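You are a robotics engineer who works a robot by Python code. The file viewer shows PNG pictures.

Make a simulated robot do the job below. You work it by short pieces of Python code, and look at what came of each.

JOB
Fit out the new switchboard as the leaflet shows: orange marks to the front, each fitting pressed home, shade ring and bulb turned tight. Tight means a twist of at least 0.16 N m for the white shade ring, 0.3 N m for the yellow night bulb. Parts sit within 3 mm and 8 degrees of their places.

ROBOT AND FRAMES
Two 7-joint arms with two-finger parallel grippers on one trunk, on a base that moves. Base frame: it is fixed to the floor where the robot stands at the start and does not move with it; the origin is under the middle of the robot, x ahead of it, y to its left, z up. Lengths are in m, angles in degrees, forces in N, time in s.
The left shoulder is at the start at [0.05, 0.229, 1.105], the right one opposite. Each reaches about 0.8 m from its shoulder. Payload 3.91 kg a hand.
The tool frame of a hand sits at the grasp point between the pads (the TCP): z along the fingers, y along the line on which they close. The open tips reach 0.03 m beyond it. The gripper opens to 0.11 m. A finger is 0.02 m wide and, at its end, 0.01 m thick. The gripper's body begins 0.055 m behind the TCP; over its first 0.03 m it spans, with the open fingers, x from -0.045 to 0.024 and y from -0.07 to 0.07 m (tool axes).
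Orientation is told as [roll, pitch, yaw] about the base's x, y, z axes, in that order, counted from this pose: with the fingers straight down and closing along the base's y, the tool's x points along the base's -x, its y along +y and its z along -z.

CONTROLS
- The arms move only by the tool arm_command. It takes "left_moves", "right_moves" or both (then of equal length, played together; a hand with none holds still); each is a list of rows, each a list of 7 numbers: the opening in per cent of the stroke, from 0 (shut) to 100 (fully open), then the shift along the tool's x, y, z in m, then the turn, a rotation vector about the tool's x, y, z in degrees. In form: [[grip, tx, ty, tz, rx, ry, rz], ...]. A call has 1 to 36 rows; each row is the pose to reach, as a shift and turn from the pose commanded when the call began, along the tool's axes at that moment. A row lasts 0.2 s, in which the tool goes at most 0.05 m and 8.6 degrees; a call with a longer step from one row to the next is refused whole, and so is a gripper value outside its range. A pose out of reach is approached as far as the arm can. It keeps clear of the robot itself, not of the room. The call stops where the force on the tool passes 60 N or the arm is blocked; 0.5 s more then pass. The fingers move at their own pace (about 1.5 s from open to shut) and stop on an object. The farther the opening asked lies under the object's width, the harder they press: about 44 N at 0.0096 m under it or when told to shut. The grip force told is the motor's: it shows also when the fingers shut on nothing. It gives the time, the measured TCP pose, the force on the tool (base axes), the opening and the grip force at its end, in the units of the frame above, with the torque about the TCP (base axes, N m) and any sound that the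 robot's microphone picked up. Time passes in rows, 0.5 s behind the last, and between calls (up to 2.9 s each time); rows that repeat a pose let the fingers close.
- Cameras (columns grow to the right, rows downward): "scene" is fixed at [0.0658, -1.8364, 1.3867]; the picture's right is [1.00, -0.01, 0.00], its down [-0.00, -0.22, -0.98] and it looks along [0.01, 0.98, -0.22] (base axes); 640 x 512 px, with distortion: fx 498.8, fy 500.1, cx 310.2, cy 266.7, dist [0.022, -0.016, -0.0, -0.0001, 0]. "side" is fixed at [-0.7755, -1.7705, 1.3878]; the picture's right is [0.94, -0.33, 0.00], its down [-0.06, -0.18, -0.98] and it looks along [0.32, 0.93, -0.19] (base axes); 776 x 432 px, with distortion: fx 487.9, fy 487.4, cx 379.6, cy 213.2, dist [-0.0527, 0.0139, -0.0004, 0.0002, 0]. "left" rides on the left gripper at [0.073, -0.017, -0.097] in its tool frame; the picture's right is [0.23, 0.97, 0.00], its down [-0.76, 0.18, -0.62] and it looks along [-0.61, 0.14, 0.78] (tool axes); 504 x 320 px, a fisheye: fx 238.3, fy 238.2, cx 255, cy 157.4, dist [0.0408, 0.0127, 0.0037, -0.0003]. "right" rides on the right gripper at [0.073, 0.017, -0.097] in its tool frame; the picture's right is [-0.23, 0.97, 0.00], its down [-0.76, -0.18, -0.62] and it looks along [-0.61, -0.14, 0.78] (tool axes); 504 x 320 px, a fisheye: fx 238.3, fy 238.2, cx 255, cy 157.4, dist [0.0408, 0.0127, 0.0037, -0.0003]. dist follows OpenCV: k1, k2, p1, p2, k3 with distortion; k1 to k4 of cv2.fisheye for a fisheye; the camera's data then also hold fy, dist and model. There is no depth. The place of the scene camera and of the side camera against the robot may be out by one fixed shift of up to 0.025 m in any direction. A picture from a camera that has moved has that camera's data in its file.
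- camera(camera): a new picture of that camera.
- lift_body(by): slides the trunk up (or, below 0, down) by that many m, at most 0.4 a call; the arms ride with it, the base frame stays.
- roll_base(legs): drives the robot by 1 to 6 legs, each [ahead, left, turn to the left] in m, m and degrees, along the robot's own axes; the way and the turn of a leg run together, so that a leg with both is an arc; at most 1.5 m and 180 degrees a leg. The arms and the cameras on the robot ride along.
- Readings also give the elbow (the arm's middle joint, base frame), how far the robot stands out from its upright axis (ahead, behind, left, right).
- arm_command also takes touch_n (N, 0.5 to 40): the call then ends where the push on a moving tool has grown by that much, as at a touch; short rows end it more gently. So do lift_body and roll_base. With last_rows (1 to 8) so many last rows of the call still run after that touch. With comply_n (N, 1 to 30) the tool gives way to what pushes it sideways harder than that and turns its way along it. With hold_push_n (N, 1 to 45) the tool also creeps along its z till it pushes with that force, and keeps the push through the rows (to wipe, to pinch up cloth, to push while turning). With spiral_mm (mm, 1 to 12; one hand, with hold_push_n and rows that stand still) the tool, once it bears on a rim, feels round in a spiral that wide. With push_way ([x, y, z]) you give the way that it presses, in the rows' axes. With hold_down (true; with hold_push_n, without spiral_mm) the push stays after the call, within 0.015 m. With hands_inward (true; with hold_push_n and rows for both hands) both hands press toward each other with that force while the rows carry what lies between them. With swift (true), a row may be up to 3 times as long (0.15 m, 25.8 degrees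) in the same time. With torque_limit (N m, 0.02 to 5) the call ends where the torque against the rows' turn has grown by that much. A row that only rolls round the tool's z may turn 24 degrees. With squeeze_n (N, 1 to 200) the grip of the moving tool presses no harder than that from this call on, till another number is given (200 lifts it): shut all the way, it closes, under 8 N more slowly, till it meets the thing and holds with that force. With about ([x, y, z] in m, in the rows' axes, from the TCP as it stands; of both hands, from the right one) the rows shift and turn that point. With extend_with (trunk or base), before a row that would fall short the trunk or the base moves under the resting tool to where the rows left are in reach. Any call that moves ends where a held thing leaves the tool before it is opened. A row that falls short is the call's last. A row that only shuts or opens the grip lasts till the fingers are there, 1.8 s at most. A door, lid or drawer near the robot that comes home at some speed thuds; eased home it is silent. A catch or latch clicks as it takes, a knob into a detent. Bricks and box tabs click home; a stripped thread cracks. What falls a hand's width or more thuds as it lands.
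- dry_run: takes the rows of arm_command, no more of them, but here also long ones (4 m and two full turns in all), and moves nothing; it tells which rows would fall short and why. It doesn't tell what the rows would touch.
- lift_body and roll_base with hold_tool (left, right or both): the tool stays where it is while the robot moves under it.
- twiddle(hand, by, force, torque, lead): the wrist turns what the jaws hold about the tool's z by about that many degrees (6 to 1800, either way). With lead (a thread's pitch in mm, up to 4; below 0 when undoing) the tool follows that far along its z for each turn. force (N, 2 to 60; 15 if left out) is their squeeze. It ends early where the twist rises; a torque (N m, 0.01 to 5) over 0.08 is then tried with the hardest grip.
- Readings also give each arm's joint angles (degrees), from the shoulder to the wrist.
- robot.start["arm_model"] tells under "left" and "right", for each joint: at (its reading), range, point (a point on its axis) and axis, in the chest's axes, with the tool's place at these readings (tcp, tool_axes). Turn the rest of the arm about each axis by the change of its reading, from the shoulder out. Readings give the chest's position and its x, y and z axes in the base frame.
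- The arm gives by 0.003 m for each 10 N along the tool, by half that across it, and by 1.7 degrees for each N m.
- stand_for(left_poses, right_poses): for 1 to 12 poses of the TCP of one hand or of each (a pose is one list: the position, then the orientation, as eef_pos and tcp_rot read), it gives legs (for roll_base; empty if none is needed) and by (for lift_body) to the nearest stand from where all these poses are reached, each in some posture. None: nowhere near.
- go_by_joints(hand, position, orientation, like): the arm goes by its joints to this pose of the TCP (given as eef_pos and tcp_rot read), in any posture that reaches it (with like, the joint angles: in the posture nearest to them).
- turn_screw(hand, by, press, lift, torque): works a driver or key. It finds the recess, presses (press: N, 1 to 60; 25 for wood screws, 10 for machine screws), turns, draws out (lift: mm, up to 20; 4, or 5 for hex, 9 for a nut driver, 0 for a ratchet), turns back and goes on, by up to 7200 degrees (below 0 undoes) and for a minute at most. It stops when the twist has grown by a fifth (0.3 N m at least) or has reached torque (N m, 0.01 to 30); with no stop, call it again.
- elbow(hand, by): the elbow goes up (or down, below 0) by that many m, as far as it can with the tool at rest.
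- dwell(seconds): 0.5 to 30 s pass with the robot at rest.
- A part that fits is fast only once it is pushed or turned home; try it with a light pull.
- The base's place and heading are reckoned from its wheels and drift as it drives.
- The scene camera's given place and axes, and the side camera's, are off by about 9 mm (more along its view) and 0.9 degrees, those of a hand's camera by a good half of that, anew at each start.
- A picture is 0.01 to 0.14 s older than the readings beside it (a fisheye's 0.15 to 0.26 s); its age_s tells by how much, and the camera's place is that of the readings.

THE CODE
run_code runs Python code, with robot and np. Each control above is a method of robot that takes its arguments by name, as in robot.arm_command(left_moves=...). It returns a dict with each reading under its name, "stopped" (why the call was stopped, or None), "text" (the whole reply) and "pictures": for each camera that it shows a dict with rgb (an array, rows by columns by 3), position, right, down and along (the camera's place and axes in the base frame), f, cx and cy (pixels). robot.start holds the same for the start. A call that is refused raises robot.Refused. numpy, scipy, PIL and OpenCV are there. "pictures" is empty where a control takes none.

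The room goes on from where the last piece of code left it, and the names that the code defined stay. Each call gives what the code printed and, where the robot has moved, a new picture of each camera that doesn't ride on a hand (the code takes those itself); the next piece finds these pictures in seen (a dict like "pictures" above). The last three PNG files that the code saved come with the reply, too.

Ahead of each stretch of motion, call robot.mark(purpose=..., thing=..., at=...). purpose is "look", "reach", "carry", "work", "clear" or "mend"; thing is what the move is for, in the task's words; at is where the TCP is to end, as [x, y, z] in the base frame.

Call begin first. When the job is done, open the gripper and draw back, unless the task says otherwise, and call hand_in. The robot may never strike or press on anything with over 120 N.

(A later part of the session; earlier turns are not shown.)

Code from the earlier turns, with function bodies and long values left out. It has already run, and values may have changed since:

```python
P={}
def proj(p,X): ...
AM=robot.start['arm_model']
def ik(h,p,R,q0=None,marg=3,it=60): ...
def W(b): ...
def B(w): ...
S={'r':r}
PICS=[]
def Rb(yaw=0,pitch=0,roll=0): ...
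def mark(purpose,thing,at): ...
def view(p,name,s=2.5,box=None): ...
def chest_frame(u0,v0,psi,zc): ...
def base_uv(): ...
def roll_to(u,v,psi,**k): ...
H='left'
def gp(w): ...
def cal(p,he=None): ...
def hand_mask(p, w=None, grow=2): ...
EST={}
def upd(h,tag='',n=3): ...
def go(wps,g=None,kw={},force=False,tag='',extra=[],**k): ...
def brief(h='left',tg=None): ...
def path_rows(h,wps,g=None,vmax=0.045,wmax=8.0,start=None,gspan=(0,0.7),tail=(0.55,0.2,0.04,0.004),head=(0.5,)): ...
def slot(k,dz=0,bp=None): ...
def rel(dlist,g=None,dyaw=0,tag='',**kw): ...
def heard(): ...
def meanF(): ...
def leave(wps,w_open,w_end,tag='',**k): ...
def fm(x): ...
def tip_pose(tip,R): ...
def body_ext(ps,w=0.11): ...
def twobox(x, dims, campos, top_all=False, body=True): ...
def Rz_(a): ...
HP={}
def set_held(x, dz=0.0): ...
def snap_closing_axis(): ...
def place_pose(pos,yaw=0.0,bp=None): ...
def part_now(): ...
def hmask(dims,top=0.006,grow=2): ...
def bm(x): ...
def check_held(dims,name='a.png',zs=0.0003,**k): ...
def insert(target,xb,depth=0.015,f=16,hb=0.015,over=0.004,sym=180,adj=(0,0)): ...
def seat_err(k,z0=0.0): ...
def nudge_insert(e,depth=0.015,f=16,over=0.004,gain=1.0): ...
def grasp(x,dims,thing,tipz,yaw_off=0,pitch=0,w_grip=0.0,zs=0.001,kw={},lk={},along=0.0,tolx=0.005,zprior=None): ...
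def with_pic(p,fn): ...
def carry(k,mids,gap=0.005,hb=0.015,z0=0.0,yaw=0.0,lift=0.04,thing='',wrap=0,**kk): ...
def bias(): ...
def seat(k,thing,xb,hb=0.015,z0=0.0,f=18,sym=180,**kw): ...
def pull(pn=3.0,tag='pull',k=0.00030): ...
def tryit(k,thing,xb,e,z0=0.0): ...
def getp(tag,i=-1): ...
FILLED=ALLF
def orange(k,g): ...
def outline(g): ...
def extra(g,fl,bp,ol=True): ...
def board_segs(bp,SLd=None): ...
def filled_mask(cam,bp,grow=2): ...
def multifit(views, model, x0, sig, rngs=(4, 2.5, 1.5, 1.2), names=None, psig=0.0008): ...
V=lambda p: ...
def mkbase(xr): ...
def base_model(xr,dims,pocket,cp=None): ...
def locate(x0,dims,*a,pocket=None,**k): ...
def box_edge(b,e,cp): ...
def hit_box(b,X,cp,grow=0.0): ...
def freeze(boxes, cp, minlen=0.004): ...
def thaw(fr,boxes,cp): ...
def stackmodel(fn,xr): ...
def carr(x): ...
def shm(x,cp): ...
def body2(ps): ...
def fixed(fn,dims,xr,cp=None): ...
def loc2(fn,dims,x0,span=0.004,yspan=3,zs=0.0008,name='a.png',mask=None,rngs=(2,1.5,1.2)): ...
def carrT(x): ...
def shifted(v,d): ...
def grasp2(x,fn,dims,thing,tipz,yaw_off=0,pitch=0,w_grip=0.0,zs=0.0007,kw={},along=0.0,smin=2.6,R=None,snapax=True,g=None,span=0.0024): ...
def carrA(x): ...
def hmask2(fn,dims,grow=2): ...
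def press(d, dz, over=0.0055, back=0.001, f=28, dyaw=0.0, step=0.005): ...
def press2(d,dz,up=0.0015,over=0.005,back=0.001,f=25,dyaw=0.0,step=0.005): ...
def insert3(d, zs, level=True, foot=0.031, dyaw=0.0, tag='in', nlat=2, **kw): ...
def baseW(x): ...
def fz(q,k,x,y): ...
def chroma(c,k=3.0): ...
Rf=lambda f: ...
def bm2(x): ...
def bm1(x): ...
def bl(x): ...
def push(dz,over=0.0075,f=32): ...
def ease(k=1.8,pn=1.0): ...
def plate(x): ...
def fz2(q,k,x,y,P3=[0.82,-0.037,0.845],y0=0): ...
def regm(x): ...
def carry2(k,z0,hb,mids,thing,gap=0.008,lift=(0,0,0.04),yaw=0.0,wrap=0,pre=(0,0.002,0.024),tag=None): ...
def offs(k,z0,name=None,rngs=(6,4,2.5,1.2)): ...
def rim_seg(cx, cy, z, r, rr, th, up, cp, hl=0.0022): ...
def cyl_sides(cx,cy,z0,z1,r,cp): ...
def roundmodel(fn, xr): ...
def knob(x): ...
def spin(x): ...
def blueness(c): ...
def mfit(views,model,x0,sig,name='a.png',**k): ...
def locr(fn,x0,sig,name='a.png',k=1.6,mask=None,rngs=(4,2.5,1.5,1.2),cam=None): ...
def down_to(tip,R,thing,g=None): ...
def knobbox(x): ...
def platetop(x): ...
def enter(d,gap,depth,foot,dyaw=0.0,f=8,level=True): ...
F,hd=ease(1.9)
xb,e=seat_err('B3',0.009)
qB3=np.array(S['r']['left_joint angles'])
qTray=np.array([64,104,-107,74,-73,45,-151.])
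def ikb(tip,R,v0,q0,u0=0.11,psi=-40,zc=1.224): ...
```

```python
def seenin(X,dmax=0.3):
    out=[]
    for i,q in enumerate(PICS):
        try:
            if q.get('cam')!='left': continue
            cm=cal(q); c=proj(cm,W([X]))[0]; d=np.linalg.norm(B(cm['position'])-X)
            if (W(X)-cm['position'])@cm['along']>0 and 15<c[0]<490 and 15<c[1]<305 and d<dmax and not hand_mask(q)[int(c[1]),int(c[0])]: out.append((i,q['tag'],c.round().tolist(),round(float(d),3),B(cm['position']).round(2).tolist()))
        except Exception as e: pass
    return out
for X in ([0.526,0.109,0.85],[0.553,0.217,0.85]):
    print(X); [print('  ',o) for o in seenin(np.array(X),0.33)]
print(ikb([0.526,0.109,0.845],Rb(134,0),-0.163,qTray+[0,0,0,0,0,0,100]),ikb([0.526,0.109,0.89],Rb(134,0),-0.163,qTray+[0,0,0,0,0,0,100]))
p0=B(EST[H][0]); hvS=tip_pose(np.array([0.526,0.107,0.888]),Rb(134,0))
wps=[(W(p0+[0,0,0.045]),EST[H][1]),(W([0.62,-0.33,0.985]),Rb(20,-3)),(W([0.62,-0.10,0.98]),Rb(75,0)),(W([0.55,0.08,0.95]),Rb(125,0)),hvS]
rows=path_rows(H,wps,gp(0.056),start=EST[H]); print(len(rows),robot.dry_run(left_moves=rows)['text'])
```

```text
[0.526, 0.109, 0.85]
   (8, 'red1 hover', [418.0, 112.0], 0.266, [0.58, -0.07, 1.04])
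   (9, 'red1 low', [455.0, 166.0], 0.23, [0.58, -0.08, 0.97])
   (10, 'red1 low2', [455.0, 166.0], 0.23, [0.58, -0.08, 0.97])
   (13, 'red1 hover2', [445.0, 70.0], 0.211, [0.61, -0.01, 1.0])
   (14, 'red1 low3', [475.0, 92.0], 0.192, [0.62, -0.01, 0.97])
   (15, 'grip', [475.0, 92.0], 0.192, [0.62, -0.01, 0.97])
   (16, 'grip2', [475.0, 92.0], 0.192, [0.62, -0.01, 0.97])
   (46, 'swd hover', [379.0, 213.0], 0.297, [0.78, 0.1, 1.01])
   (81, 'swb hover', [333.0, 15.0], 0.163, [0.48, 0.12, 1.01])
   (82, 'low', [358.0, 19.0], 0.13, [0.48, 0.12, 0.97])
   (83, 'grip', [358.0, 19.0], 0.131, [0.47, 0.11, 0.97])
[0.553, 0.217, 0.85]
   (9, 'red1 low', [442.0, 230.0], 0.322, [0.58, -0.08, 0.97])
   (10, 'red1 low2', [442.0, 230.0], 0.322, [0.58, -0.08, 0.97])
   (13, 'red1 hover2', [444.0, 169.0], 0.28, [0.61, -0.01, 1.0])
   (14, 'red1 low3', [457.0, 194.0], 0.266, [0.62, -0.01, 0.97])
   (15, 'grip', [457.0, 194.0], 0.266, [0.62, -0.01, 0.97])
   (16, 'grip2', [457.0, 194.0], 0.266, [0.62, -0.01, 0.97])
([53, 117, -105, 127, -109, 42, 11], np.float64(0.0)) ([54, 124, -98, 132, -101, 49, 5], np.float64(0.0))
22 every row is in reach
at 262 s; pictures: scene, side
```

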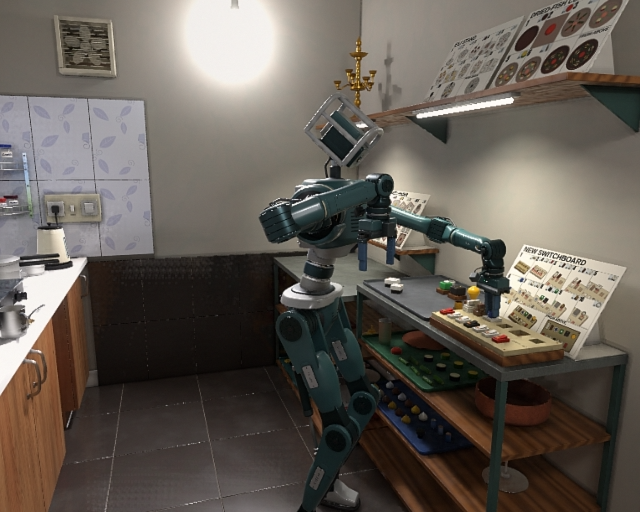

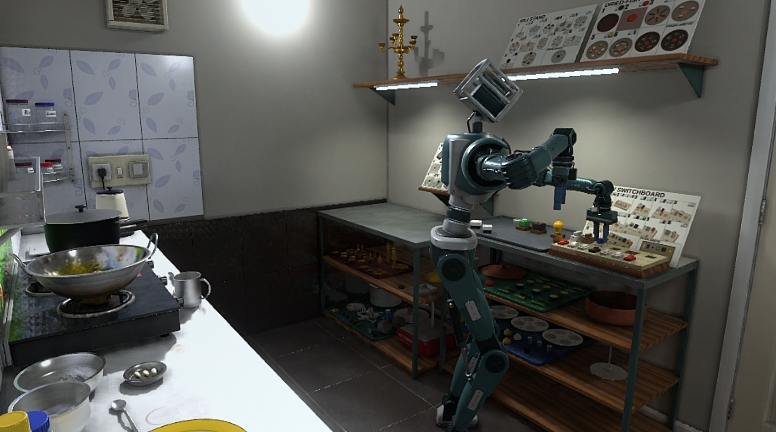

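```python
mark('reach','small socket',hvS[0])
p=leave(wps,0.035,0.056,tag='ssock hover'); pSS=p; view(p,'b.png',2.5)
DSS=np.array([0.044,0.040,0.018,0.040,0.036,0.015])
xs,s_=loc2(plate,DSS,[0.527,0.107,0.8377,134],0.0056,6,zs=0.001)
```

```text
t=267.4 uvz [0.5237 0.1066 0.9221] rpy [ -0.    0.3 134.3] F [ 0.9 -0.6  0. ] T [-0.01  0.01  0.02] w 0.0563 g 0.0 q [48, 124, -95, 133, -102, 45, 8] zc 1.2237 ('err', [-2.3, -0.4, 1.8])
   >> left joints allow a turn about the tool's z of: [180.0, -170.0]
fit [  0.5245   0.1079   0.8384 134.1361] n 118 rms 0.17 per edge [20, 20, 19, 21, 18, 2, 2, 16]
score 5.17
at 267 s; pictures: scene, side, b.png, a.png
```

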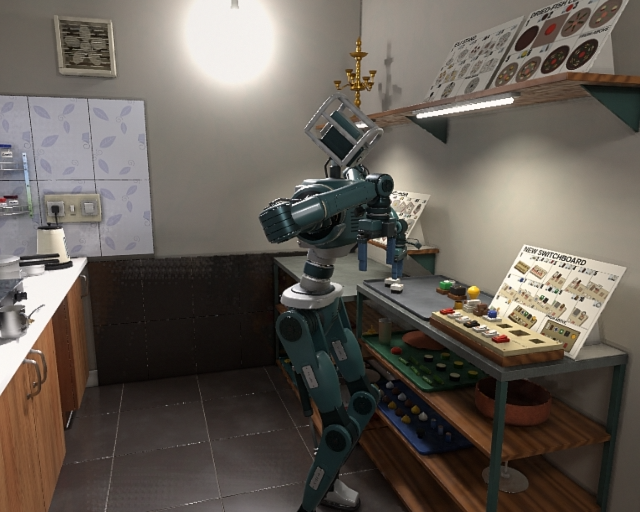

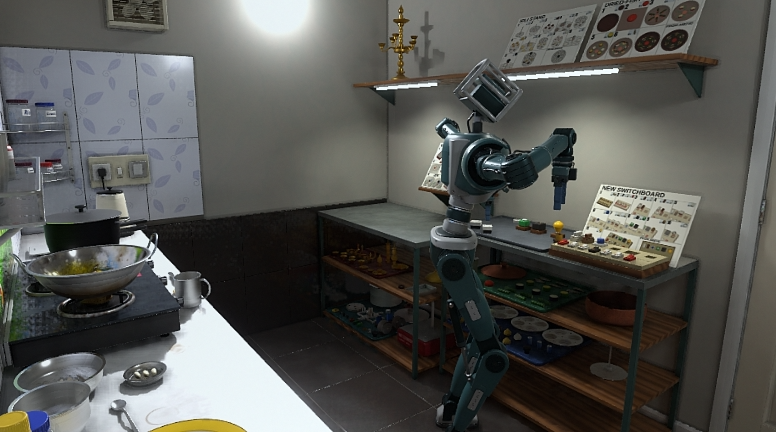

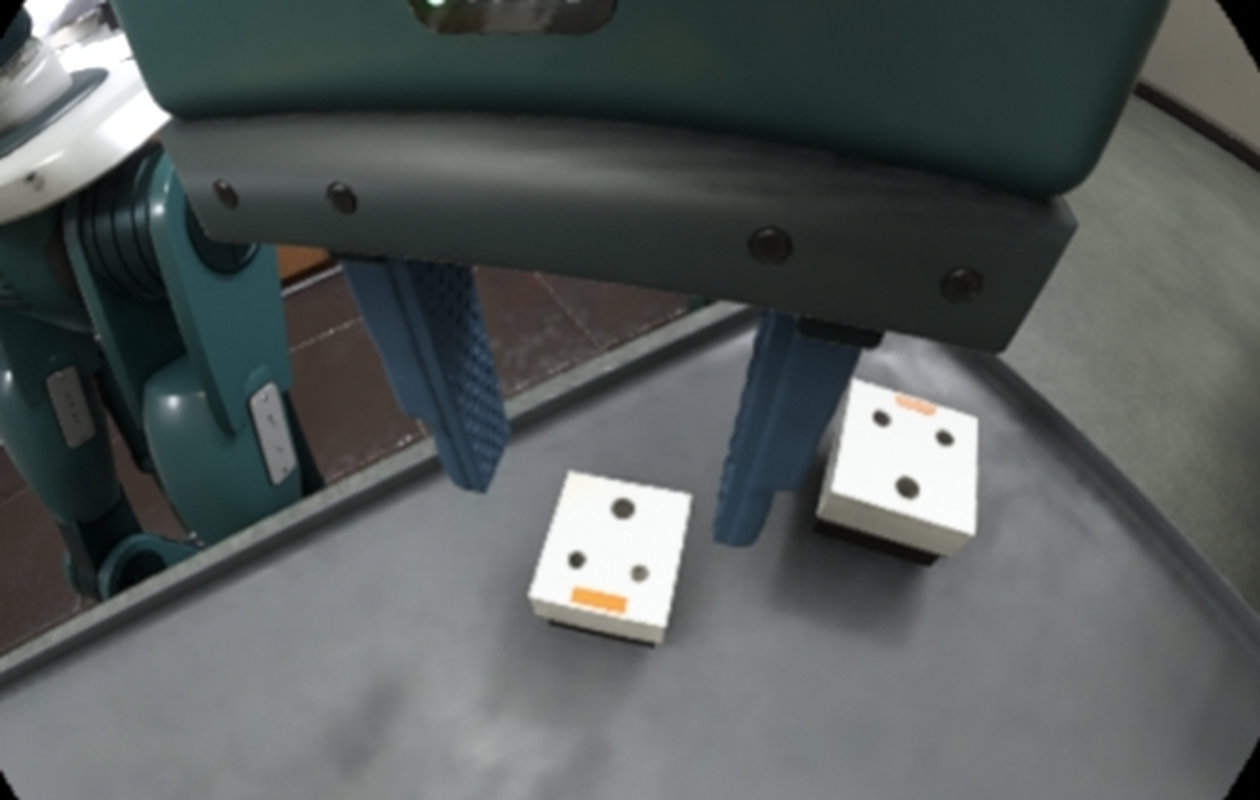

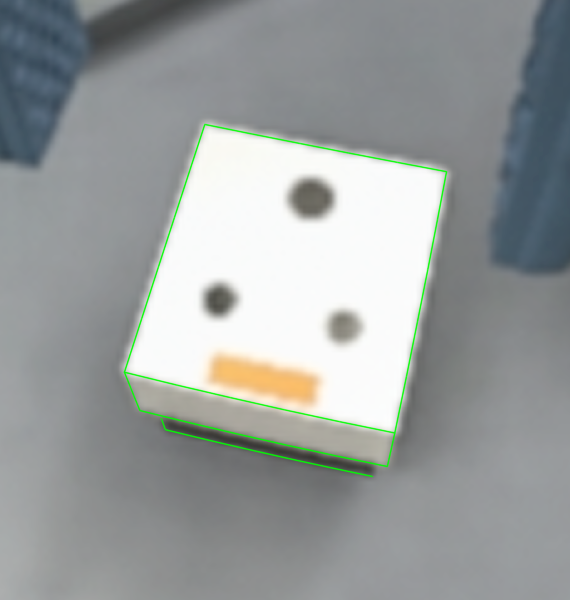

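```python
xs[2]=0.838
ok=grasp2(xs,plate,DSS,'small socket',0.005,pitch=0,zs=0.0005); pSSl=getp('low'); pSSg=P['left']
```

```text
t=269.1 uvz [0.5247 0.1096 0.8754] rpy [ -0.2  -0.4 134.2] F [-0.5  0.4 -0.1] T [-0.01  0.01  0.01] w 0.0563 g 0.1 q [47, 116, -101, 128, -111, 40, 14] zc 1.2237 ('err', [0.2, 1.6, 0.1])
   >> left joints allow a turn about the tool's z of: [260.0, -170.0]
fit [  0.5239   0.1081   0.8391 134.2246] n 176 rms 0.22 per edge [23, 24, 21, 25, 28, 23, 3, 4, 5, 20]
score 5.32
in tool (mm) [ 0.79  1.77 36.27] axes [[-1.0, -0.0, -0.007], [-0.0, 1.0, -0.004], [0.007, -0.004, -1.0]]
t=270.2 uvz [0.5245 0.1095 0.8754] rpy [ -0.2  -0.4 134.2] F [0.3 0.  0.4] T [-0.02 -0.    0.  ] w 0.0394 g 43.0 q [47, 116, -101, 128, -111, 40, 14] zc 1.2237 
   >> left joints allow a turn about the tool's z of: [260.0, -170.0]
fit [  0.5249   0.1086   0.8387 133.8393] n 120 rms 0.16 per edge [8, 3, 7, 25, 28, 22, 3, 4, 0, 20]
score 4.33
in tool (mm) [ 1.2   0.47 36.67] axes [[-1.0, -0.007, -0.007], [-0.007, 1.0, -0.004], [0.007, -0.004, -1.0]]
at 270 s; pictures: scene, side, a.png, b.png
```

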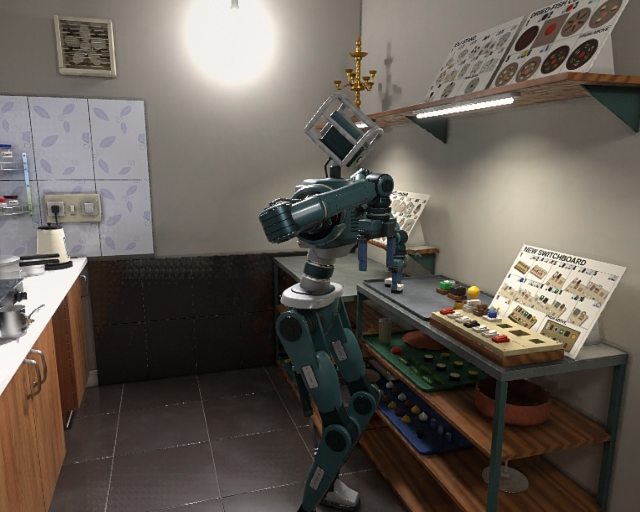

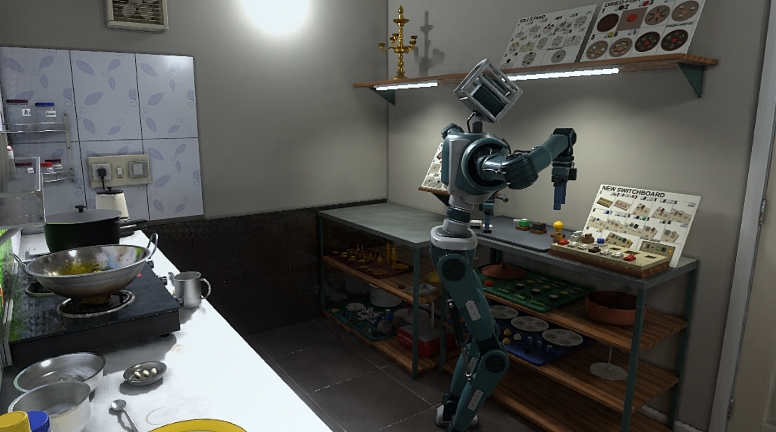

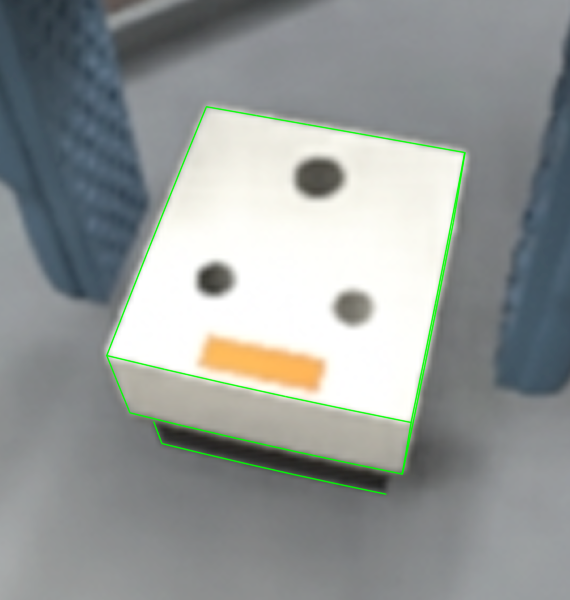

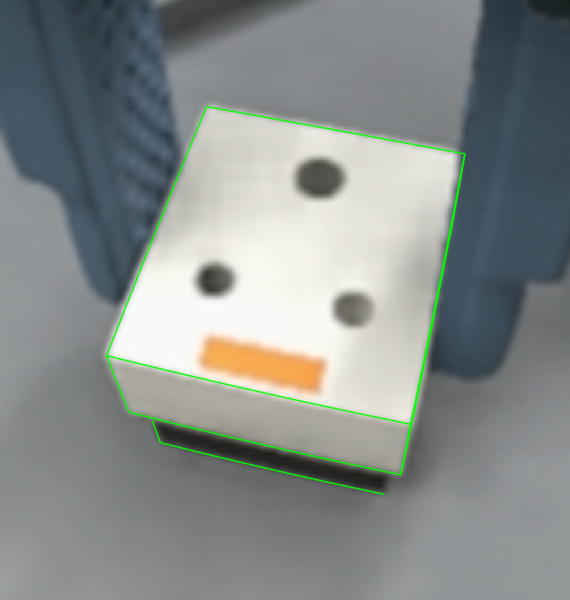

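```python
HP['p'][0]+=0.0004; HP['p'][1]=0.00025; HM=hmask2(plate,DSS,3)
hv=place_pose(slot('B4',0.015+0.040),0); tg=B(hv[0])+[0.002,0.148,0]; p0=B(EST[H][0]); R_=EST[H][1]
Rf=lambda f:Rz_(-134.3*f)@R_
wps=[(W(p0+[0,0,0.035]),Rf(0.02)),(W([0.585,0.0,0.95]),Rf(0.3)),(W([0.62,-0.17,0.972]),Rf(0.7)),(W(tg),hv[1])]
mark('carry','small socket',place_pose(slot('B4',0),0)[0])
p=go(wps,tag='ssock mid',tail=(0.55,0.2))
r=roll_to(0.111,-0.311,-40); p=upd(H,'B4 high'); brief(H,hv)
xb,e,yw=offs('B4',0,'a.png',rngs=(9,6,4,2.5,1.2))
```

```text
t=274.5 uvz [ 0.5983 -0.3645  0.9587] rpy [-0.4 -0.3 -0.2] F [-0.2  0.6  0.4] T [ 0.03 -0.04  0.04] w 0.0393 g 43.1 q [69, 33, -74, 89, -108, 93, -88] zc 1.2252 ('err', [0.4, -1.0, 0.8])
   >> left joints allow a turn about the tool's z of: [80.0, -270.0]
base [  0.1088  -0.2994 -40.    ] stopped None
t=276.4 uvz [ 0.5979 -0.5056  0.9584] rpy [-0.2 -0.3  0.1] F [-0.1 -0.2  0. ] T [0.01 0.01 0.02] w 0.0393 g 43.2 q [69, 33, -74, 89, -108, 94, -88] zc 1.225 ('err', [2.0, 5.9, 0.5])
fit [ 0.4906 -0.342   0.8657 -0.2354  0.0424  0.0276] n 284 rms 0.18 per edge 
TCP in board frame (mm) [ 107.91 -163.11   92.82]
part - seat [ 3.65  4.96 56.14] yaw 0.12 tilt [0.07 0.19]
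at 276 s; pictures: scene, side, a.png
```

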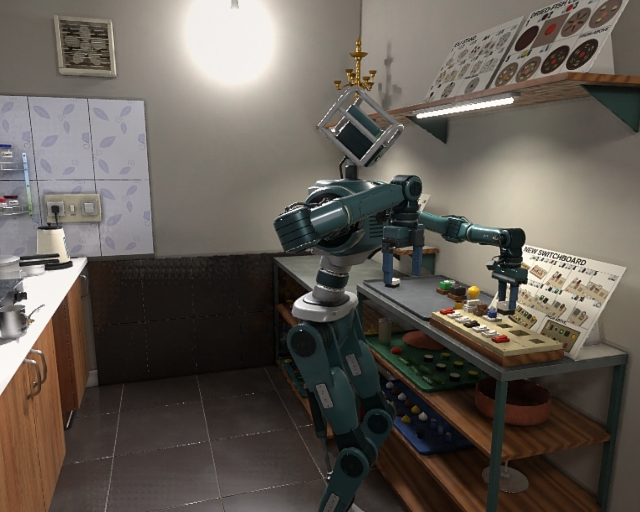

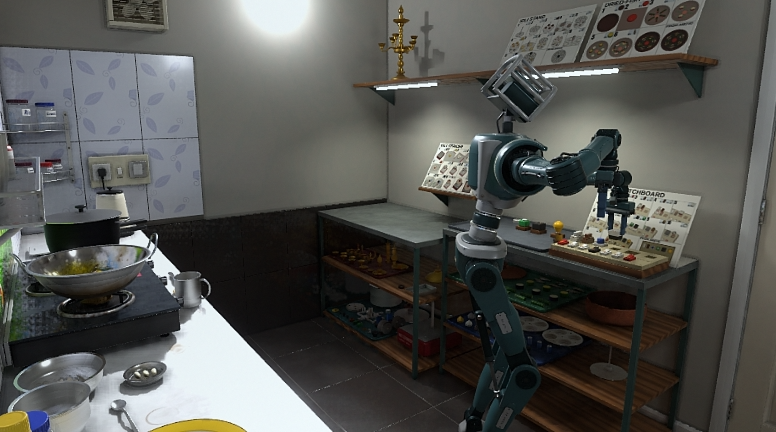

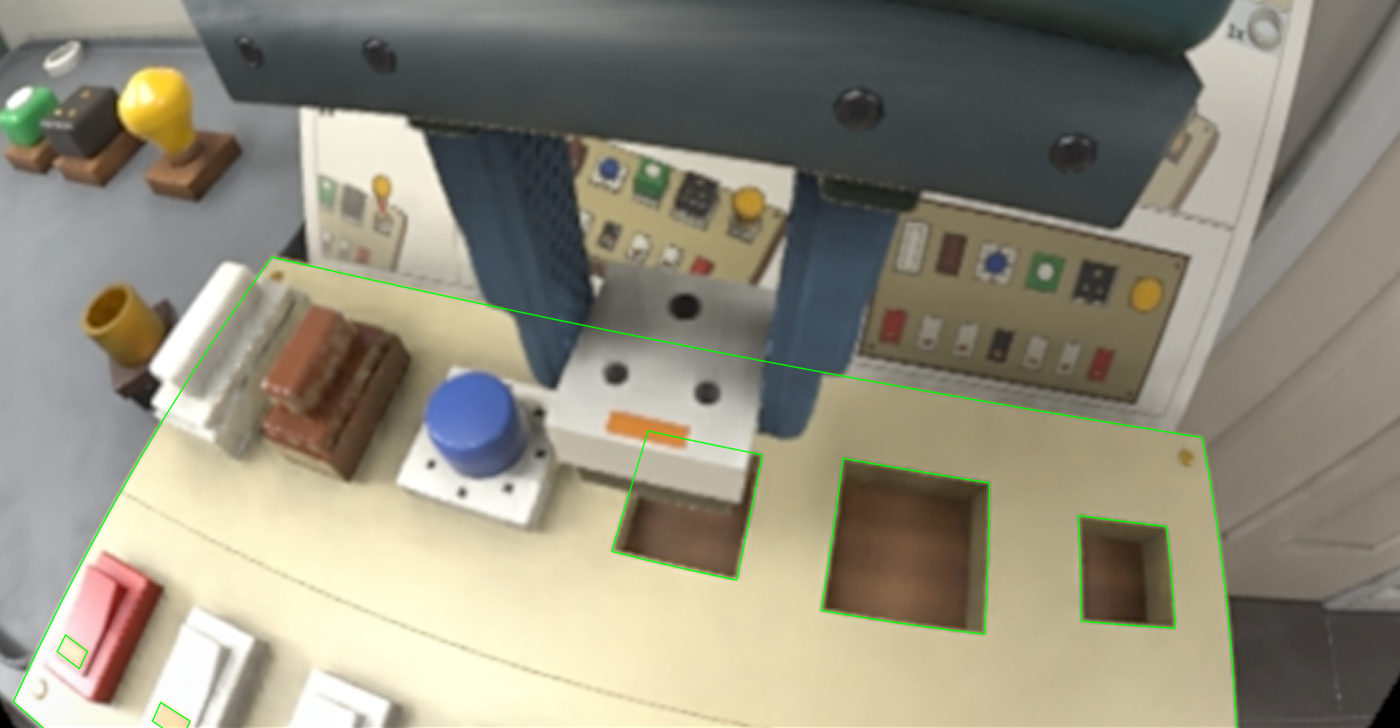

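```python
BRD=np.r_[xb[:4],0,0]
hv=place_pose(slot('B4',0.015+0.006),0); mark('carry','small socket',place_pose(slot('B4',0),0)[0])
p=go([hv],vmax=0.02,tag='B4 hover',tail=(0.5,0.12,0.02,0.002))
xb,e,yw=offs('B4',0,None)
pp,Rm=part_now(); x,sc_=loc2(plate,DSS,[*pp,yw],0,0,zs=0.00015,mask=hand_mask(P['left'],grow=1),name='b.png'); print('held shift',((x[:3]-pp)*1000).round(2),x[3]-yw)
```

```text
t=277.6 uvz [ 0.5937 -0.5111  0.9238] rpy [-0.1 -0.2 -0.3] F [-0.6  0.3 -0.2] T [ 0.02  0.03 -0.01] w 0.0393 g 42.8 q [67, 32, -76, 86, -110, 90, -88] zc 1.225 ('err', [-0.5, -0.4, 0.3])
   >> left joints allow a turn about the tool's z of: [80.0, -280.0]
fit [ 0.4904 -0.3416  0.8667 -0.1819  0.006  -0.0213] n 259 rms 0.17 per edge 
TCP in board frame (mm) [ 103.84 -169.23   57.07]
part - seat [-0.56 -0.98 20.4 ] yaw -0.35 tilt [0.15 0.06]
fit [ 0.5926 -0.5106  0.8869 -0.6248] n 118 rms 0.26 per edge [8, 3, 6, 25, 28, 22, 3, 4, 0, 19]
score 3.82
held shift [ 0.38  0.28 -0.16] -0.2781909032555929
at 278 s; pictures: scene, side, b.png
```

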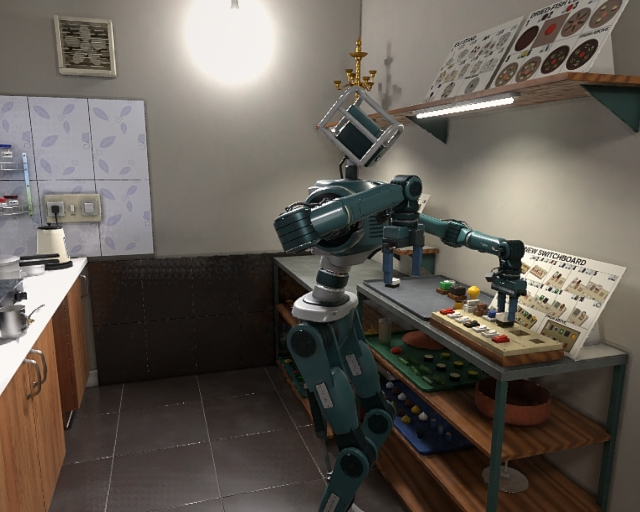

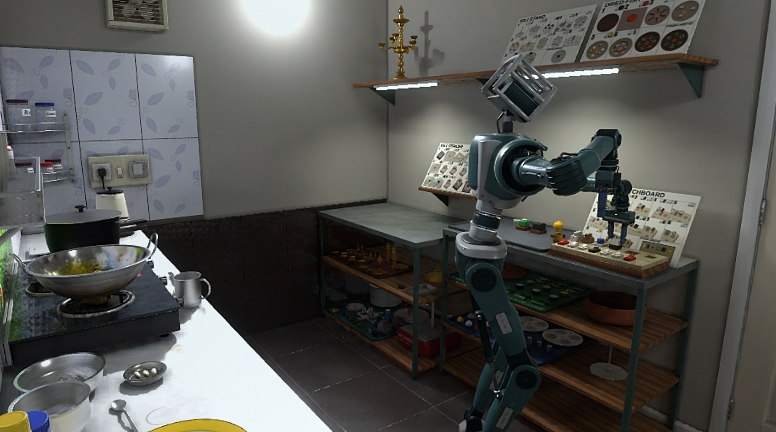

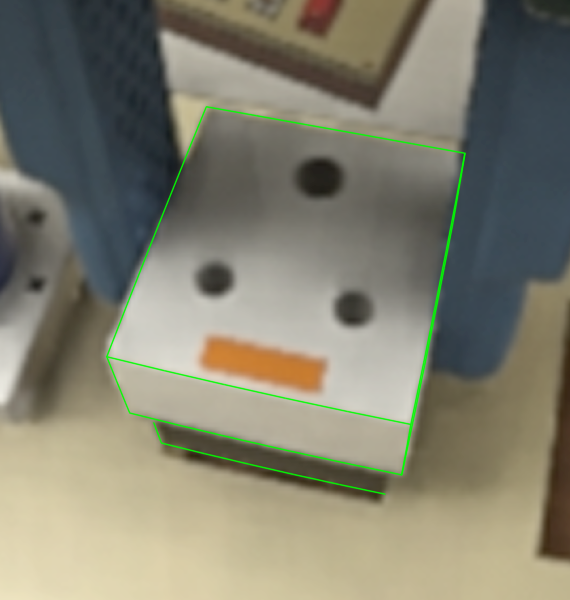

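```python
def seat2(k,thing,xb,hb=0.015,z0=0.0,f=16,sym=180,**kw):
    mark('work',thing,place_pose(slot(k,z0,xb),np.round((np.degrees(np.arctan2(*part_now()[1][1::-1,0]))-xb[3])/90)*90,xb)[0])
    insert(slot(k,z0,xb),xb,hb=hb,f=f,sym=sym,**kw); xb,e=seat_err(k,z0)
    if 'snap' in S['hd'] and 'pop' not in S['hd']:
        F=max(meanF()[2],1.5); z=(F+1.8)/1.9/1000
        rel([[0,0,z*f_] for f_ in (0.6,1,1,1)],tag='pull'); F=meanF()[2]; hd=heard(); xb,e2=seat_err(k,z0)
        ok='pop' not in hd and e2[2]-e[2]<0.45; print('HOLDS' if ok else 'CHECK',F); return ok,xb,e2
    print('NO SNAP'); return False,xb,e
ok,xb,e=seat2('B4','small socket',xb); view(P['left'],'a.png',2); pS4=P['left']
```

```text
to go (mm) [  0.56   0.98 -20.4 ] dyaw 0.16 gap 5.4 tilt [0.15 0.06]
t=280.1 uvz [ 0.5951 -0.5097  0.9035] rpy [-0.1 -0.3 -0.3] F [-2.3  2.1  3. ] T [-0.08 -0.04  0.04] w 0.0393 g 42.9 q [65, 31, -77, 84, -111, 88, -89] zc 1.2257 
   >> left joints allow a turn about the tool's z of: [80.0, -290.0]
   >> heard: snap
   >> stopped in row 9 (left hand): the force on the tool changed by as much as was asked; the commanded pose now lies on the row's line, as far along as the tool got
fit [ 0.4912 -0.341   0.8659 -0.193   0.051  -0.2362] n 265 rms 0.17 per edge 
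TCP in board frame (mm) [ 104.58 -168.32   37.3 ]
part - seat (mm) [ 0.1  -0.14  0.63]
t=281.2 uvz [ 0.595  -0.5096  0.9035] rpy [-0.2 -0.4 -0.3] F [-0.3 -3.4 -4.1] T [-0.12 -0.09  0.03] w 0.0393 g 43.0 q [65, 31, -77, 85, -111, 87, -89] zc 1.2259 
   >> left joints allow a turn about the tool's z of: [80.0, -290.0]
fit [ 0.4912 -0.341   0.8657 -0.1874  0.0159 -0.2869] n 265 rms 0.18 per edge 
TCP in board frame (mm) [ 104.58 -168.26   37.31]
part - seat (mm) [ 0.1  -0.11  0.64]
HOLDS -2.68
at 281 s; pictures: scene, side, a.png
```

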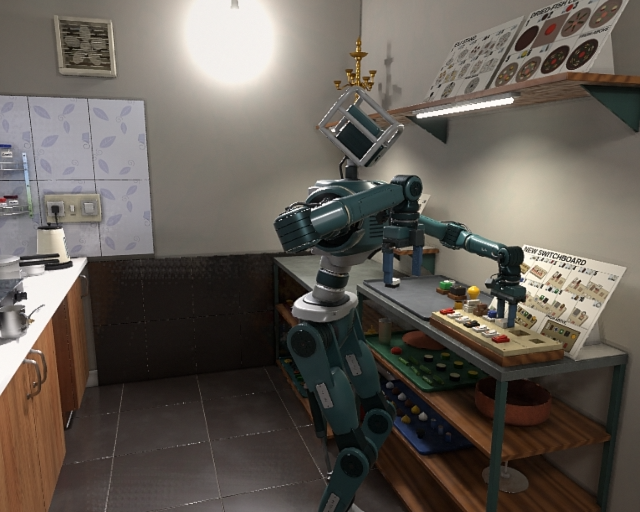

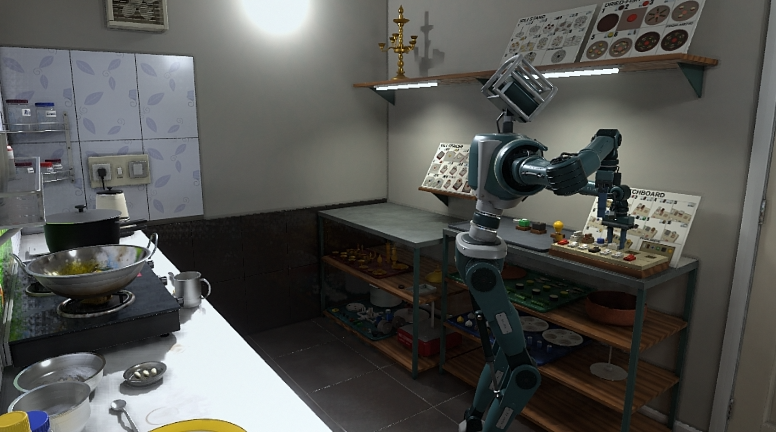

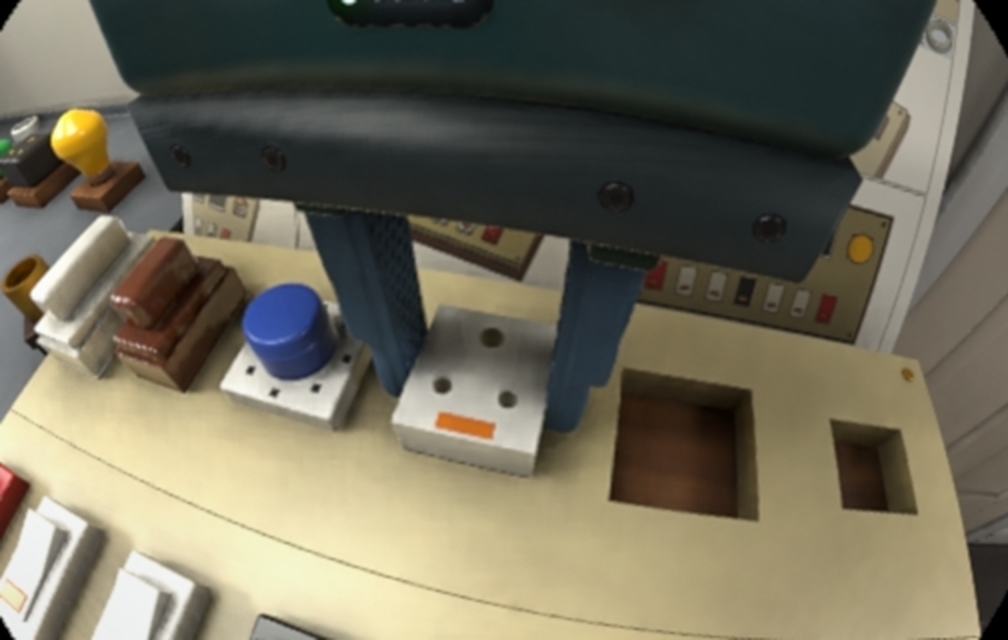

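```python
FILLED['B4']=(0.044,0.040,0.018); BRD=np.r_[0.4908,-0.3414,0.866,-0.19,0,0]
vs=[V(pSS),V(pSSl)]
x0=np.array([0.552,0.217,0.838,-53,0.052,0.052,0.018,0.048,0.048,0.015])
x=mfit(vs,stackmodel(plate,x0),x0,[.004,.004,.0005,4,.001,.001,.001,.0005,.0005,.0003],rngs=(6,4,3,2,1.5,1.2),psig=0.0006); xls=x.copy()
p0=B(EST[H][0]); hvL=tip_pose(np.array([x[0]-0.002,x[1],0.888]),Rb(x[3]+90,0))
wps=[(W(p0+[0,0,0.045]),EST[H][1]),(W([0.605,-0.40,0.98]),Rb(4,0)),(W([0.62,-0.15,0.985]),Rb(15,0)),(W([0.57,0.15,0.955]),Rb(x[3]+88,0)),hvL]
gL=tip_pose(np.array([x[0],x[1],0.843]),Rb(x[3]+90,0))
rows=path_rows(H,wps+[gL],gp(0.066),start=EST[H]); print(len(rows),robot.dry_run(left_moves=rows)['text'])
```

```text
fit [  0.5541   0.2143   0.8383 -54.4928   0.0524   0.0523   0.0178   0.0483   0.0511   0.0027] [(143, 0.22), (108, 0.14)] [ 0.3 -0.7  0.2 -0.2  0.5  0.2]
23 every row is in reach
at 281 s; pictures: scene, side, a.png
```

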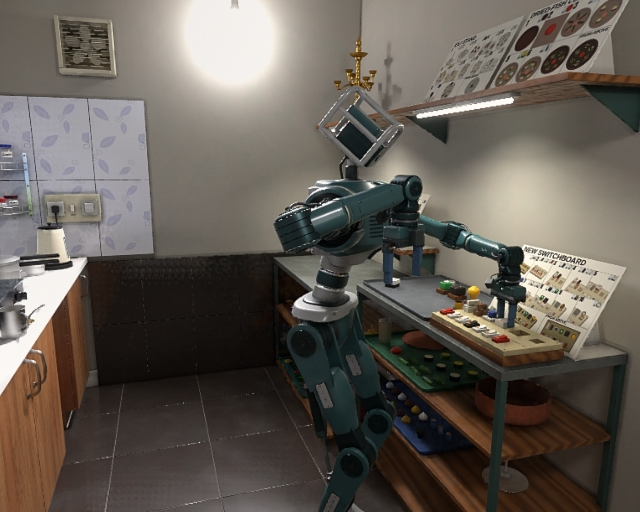

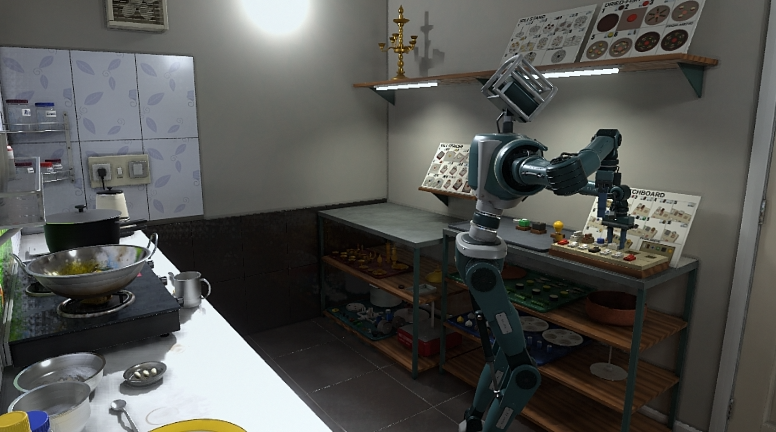

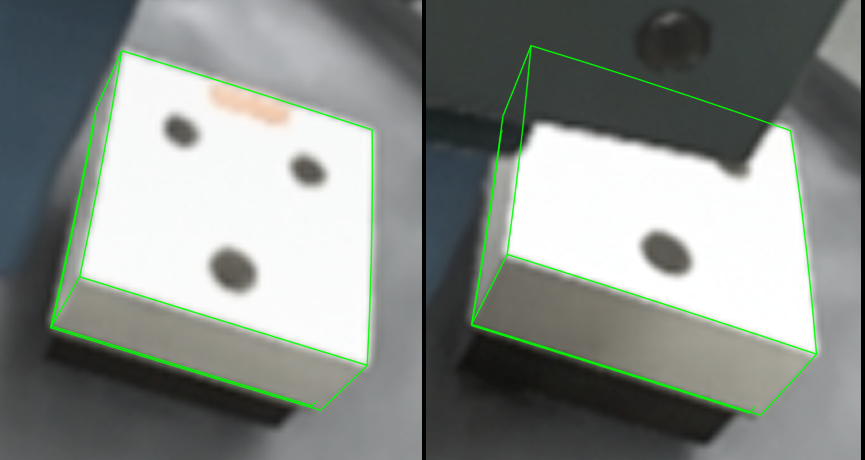

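```python
mark('reach','large socket',hvL[0])
p=leave(wps,0.046,0.066,tag='lsock hover'); pLS=p; view(p,'b.png',2.5)
DLS=np.array([0.0522,0.0522,0.018,0.048,0.048,0.015])
xl,s_=loc2(plate,DLS,[xls[0],xls[1],0.838,xls[3]],0.0056,0,zs=0.0006)
```

```text
t=286.7 uvz [0.5483 0.2151 0.9243] rpy [ 0.  -0.3 35.9] F [ 0.5  0.7 -0.2] T [-0.   -0.01 -0.02] w 0.0659 g 0.1 q [69, 132, -112, 89, -72, 54, -156] zc 1.2256 ('err', [-3.9, 0.8, 4.0])
   >> left joints allow a turn about the tool's z of: [10.0, -360.0]
fit [  0.5543   0.2145   0.8388 -54.204 ] n 147 rms 0.17 per edge [25, 27, 24, 23, 23, 2, 2, 21]
score 4.95
at 287 s; pictures: scene, side, b.png, a.png
```

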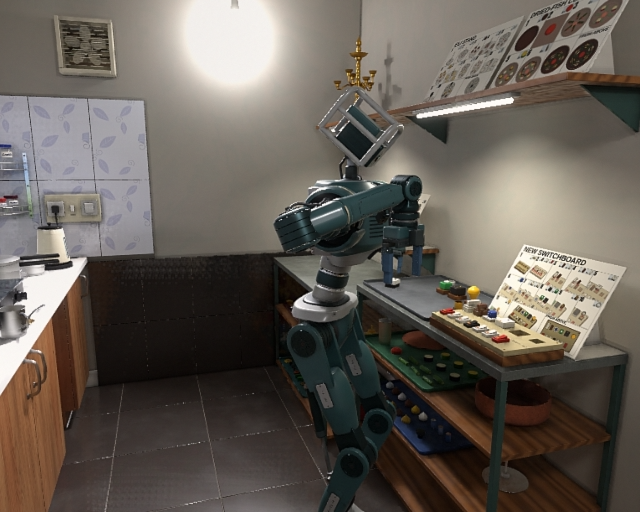

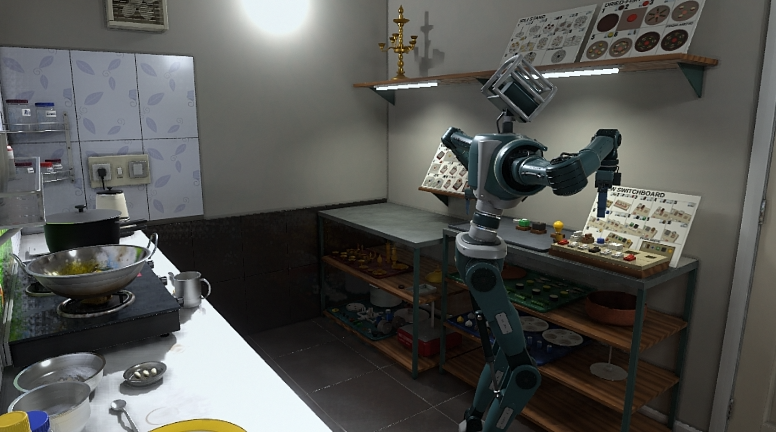

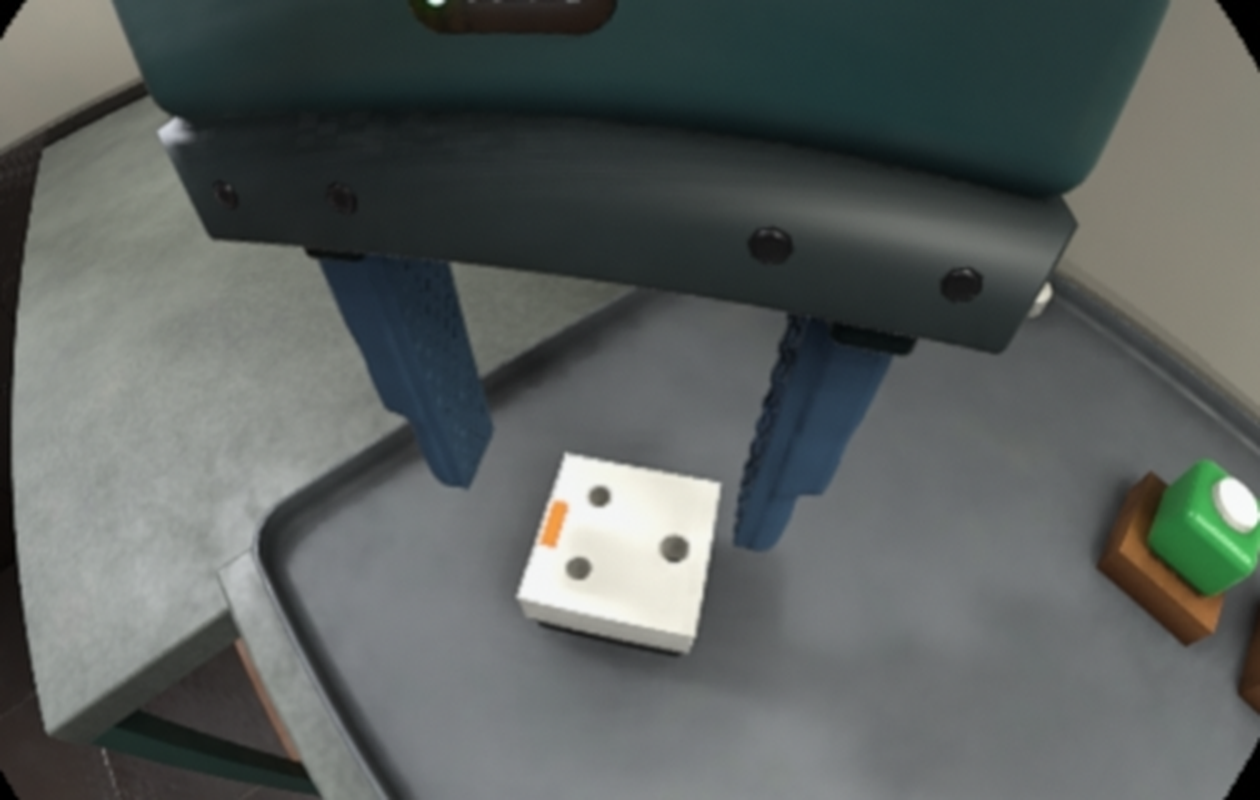

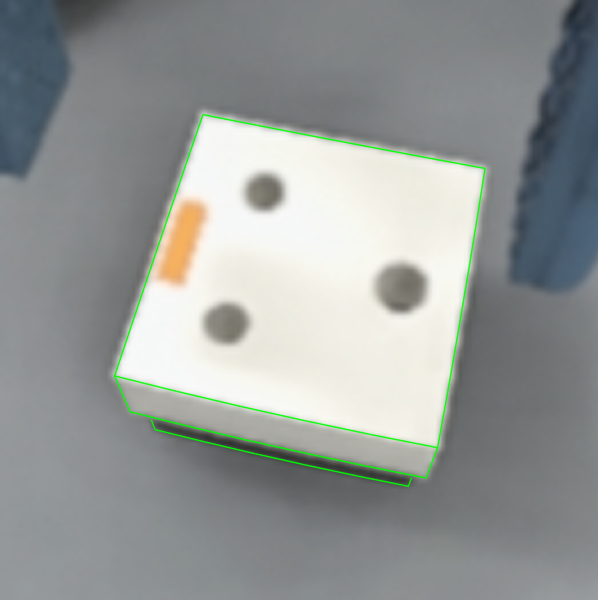

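```python
xl[2]=0.8384
ok=grasp2(xl,plate,DLS,'large socket',0.005,yaw_off=90,pitch=0,zs=0.0005); pLSl=getp('low'); pLSg=P['left']
```

```text
t=288.0 uvz [0.5539 0.2136 0.8762] rpy [ 0.1  0.2 35.5] F [-0.1 -0.3  0.5] T [-0.01 -0.02 -0.01] w 0.0659 g 0.0 q [74, 126, -121, 84, -72, 48, -157] zc 1.2256 ('err', [-0.4, -0.9, 0.5])
   >> left joints allow a turn about the tool's z of: [10.0, -360.0]
fit [  0.5545   0.2144   0.8368 -54.6218] n 180 rms 0.17 per edge [30, 30, 30, 28, 29, 3, 3, 27]
score 5.25
in tool (mm) [-1.08  0.25 39.39] axes [[0.003, -1.0, 0.004], [-1.0, -0.003, 0.001], [-0.001, -0.004, -1.0]]
t=289.1 uvz [0.5538 0.2144 0.876 ] rpy [ 0.1  0.2 35.6] F [ 0.6 -0.3 -0.1] T [-0.01 -0.03 -0.01] w 0.0509 g 43.6 q [74, 126, -121, 84, -72, 48, -157] zc 1.2256 
   >> left joints allow a turn about the tool's z of: [10.0, -360.0]
fit [  0.5546   0.2155   0.838  -54.7281] n 140 rms 0.19 per edge [30, 30, 30, 11, 5, 4, 3, 27]
score 4.71
in tool (mm) [-1.38  0.37 37.99] axes [[0.005, -1.0, 0.003], [-1.0, -0.005, 0.002], [-0.002, -0.003, -1.0]]
at 289 s; pictures: scene, side, a.png, b.png
```

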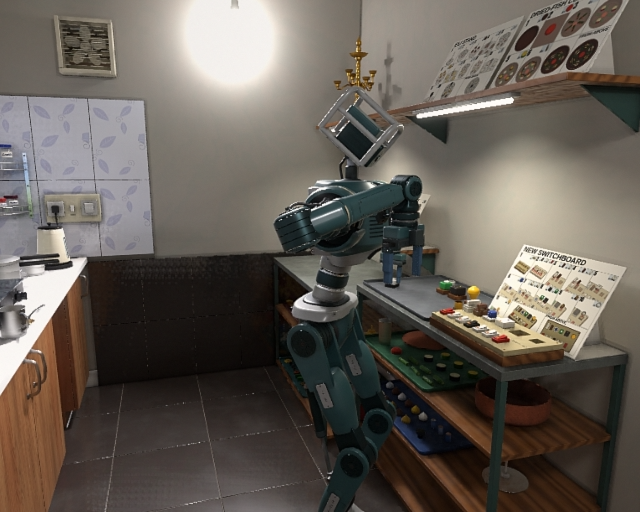

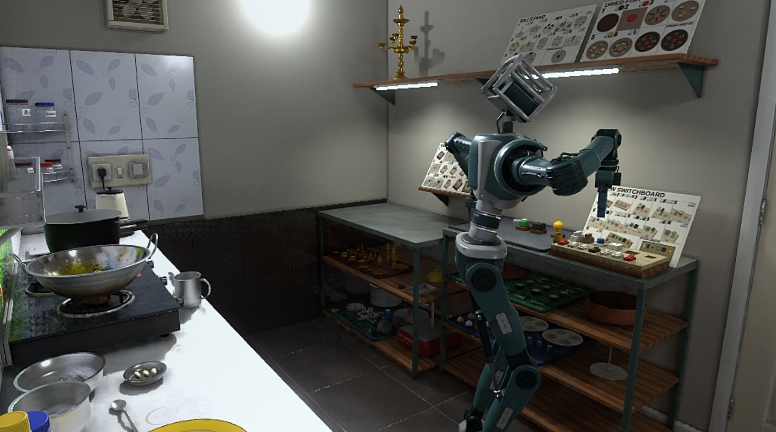

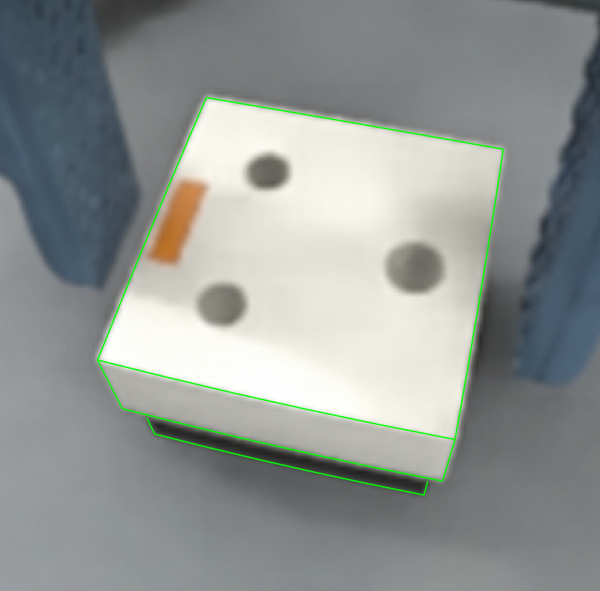

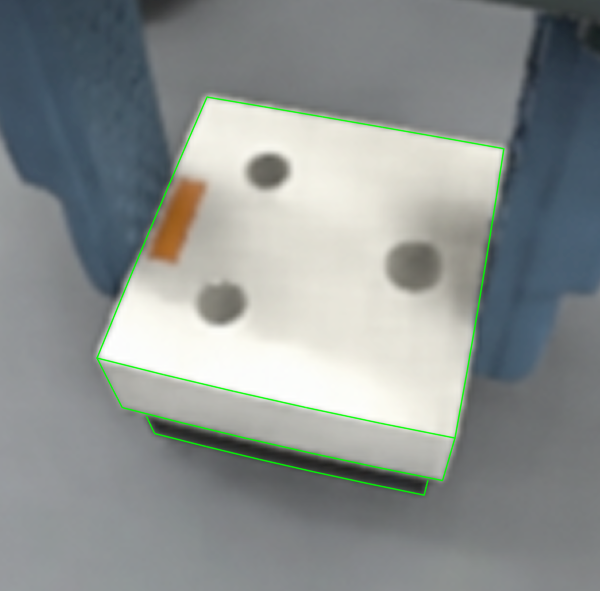

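```python
HP['p'][0]+=0.0004; HP['p'][1]=0.00025; HM=hmask2(plate,DLS,3)
p=carry2('B5',0.0,0.015,[(0.58,0.09,0.955,0.2),(0.62,-0.15,0.975,0.5),(0.60,-0.40,0.975,0.85),(0.595,-0.545,0.965,1.0)],'large socket',lift=(0,0,0.035),pre=(0,0.002,0.018),gap=0.008)
xb,e,yw=offs('B5',0,'a.png')
pp,Rm=part_now(); x,sc_=loc2(plate,DLS,[*pp,yw],0,0,zs=0.00015,mask=hand_mask(P['left'],grow=1),name='b.png'); print('held shift',((x[:3]-pp)*1000).round(2),x[3]-yw)
```

```text
t=294.2 uvz [ 0.5954 -0.5779  0.9273] rpy [-0.1  0.4 89.7] F [ 0.3  0.3 -0.6] T [-0.03  0.01 -0.01] w 0.0509 g 43.7 q [69, 18, -74, 69, -112, 90, -3] zc 1.2241 ('err', [2.2, 0.7, 0.3])
   >> left joints allow a turn about the tool's z of: [170.0, -190.0]
fit [ 0.4908 -0.3396  0.866  -0.3833 -0.0582 -0.1286] n 136 rms 0.16 per edge 
TCP in board frame (mm) [ 106.28 -237.72   60.78]
part - seat [ 2.99 -0.94 22.8 ] yaw -0.32 tilt [-0.05  0.23]
fit [ 0.5949 -0.5767  0.8891 -0.5034] n 117 rms 0.25 per edge [30, 27, 30, 11, 5, 4, 3, 7]
score 3.8
held shift [-0.3   0.53 -0.16] -0.1843242150256852
at 294 s; pictures: scene, side, a.png, b.png
```

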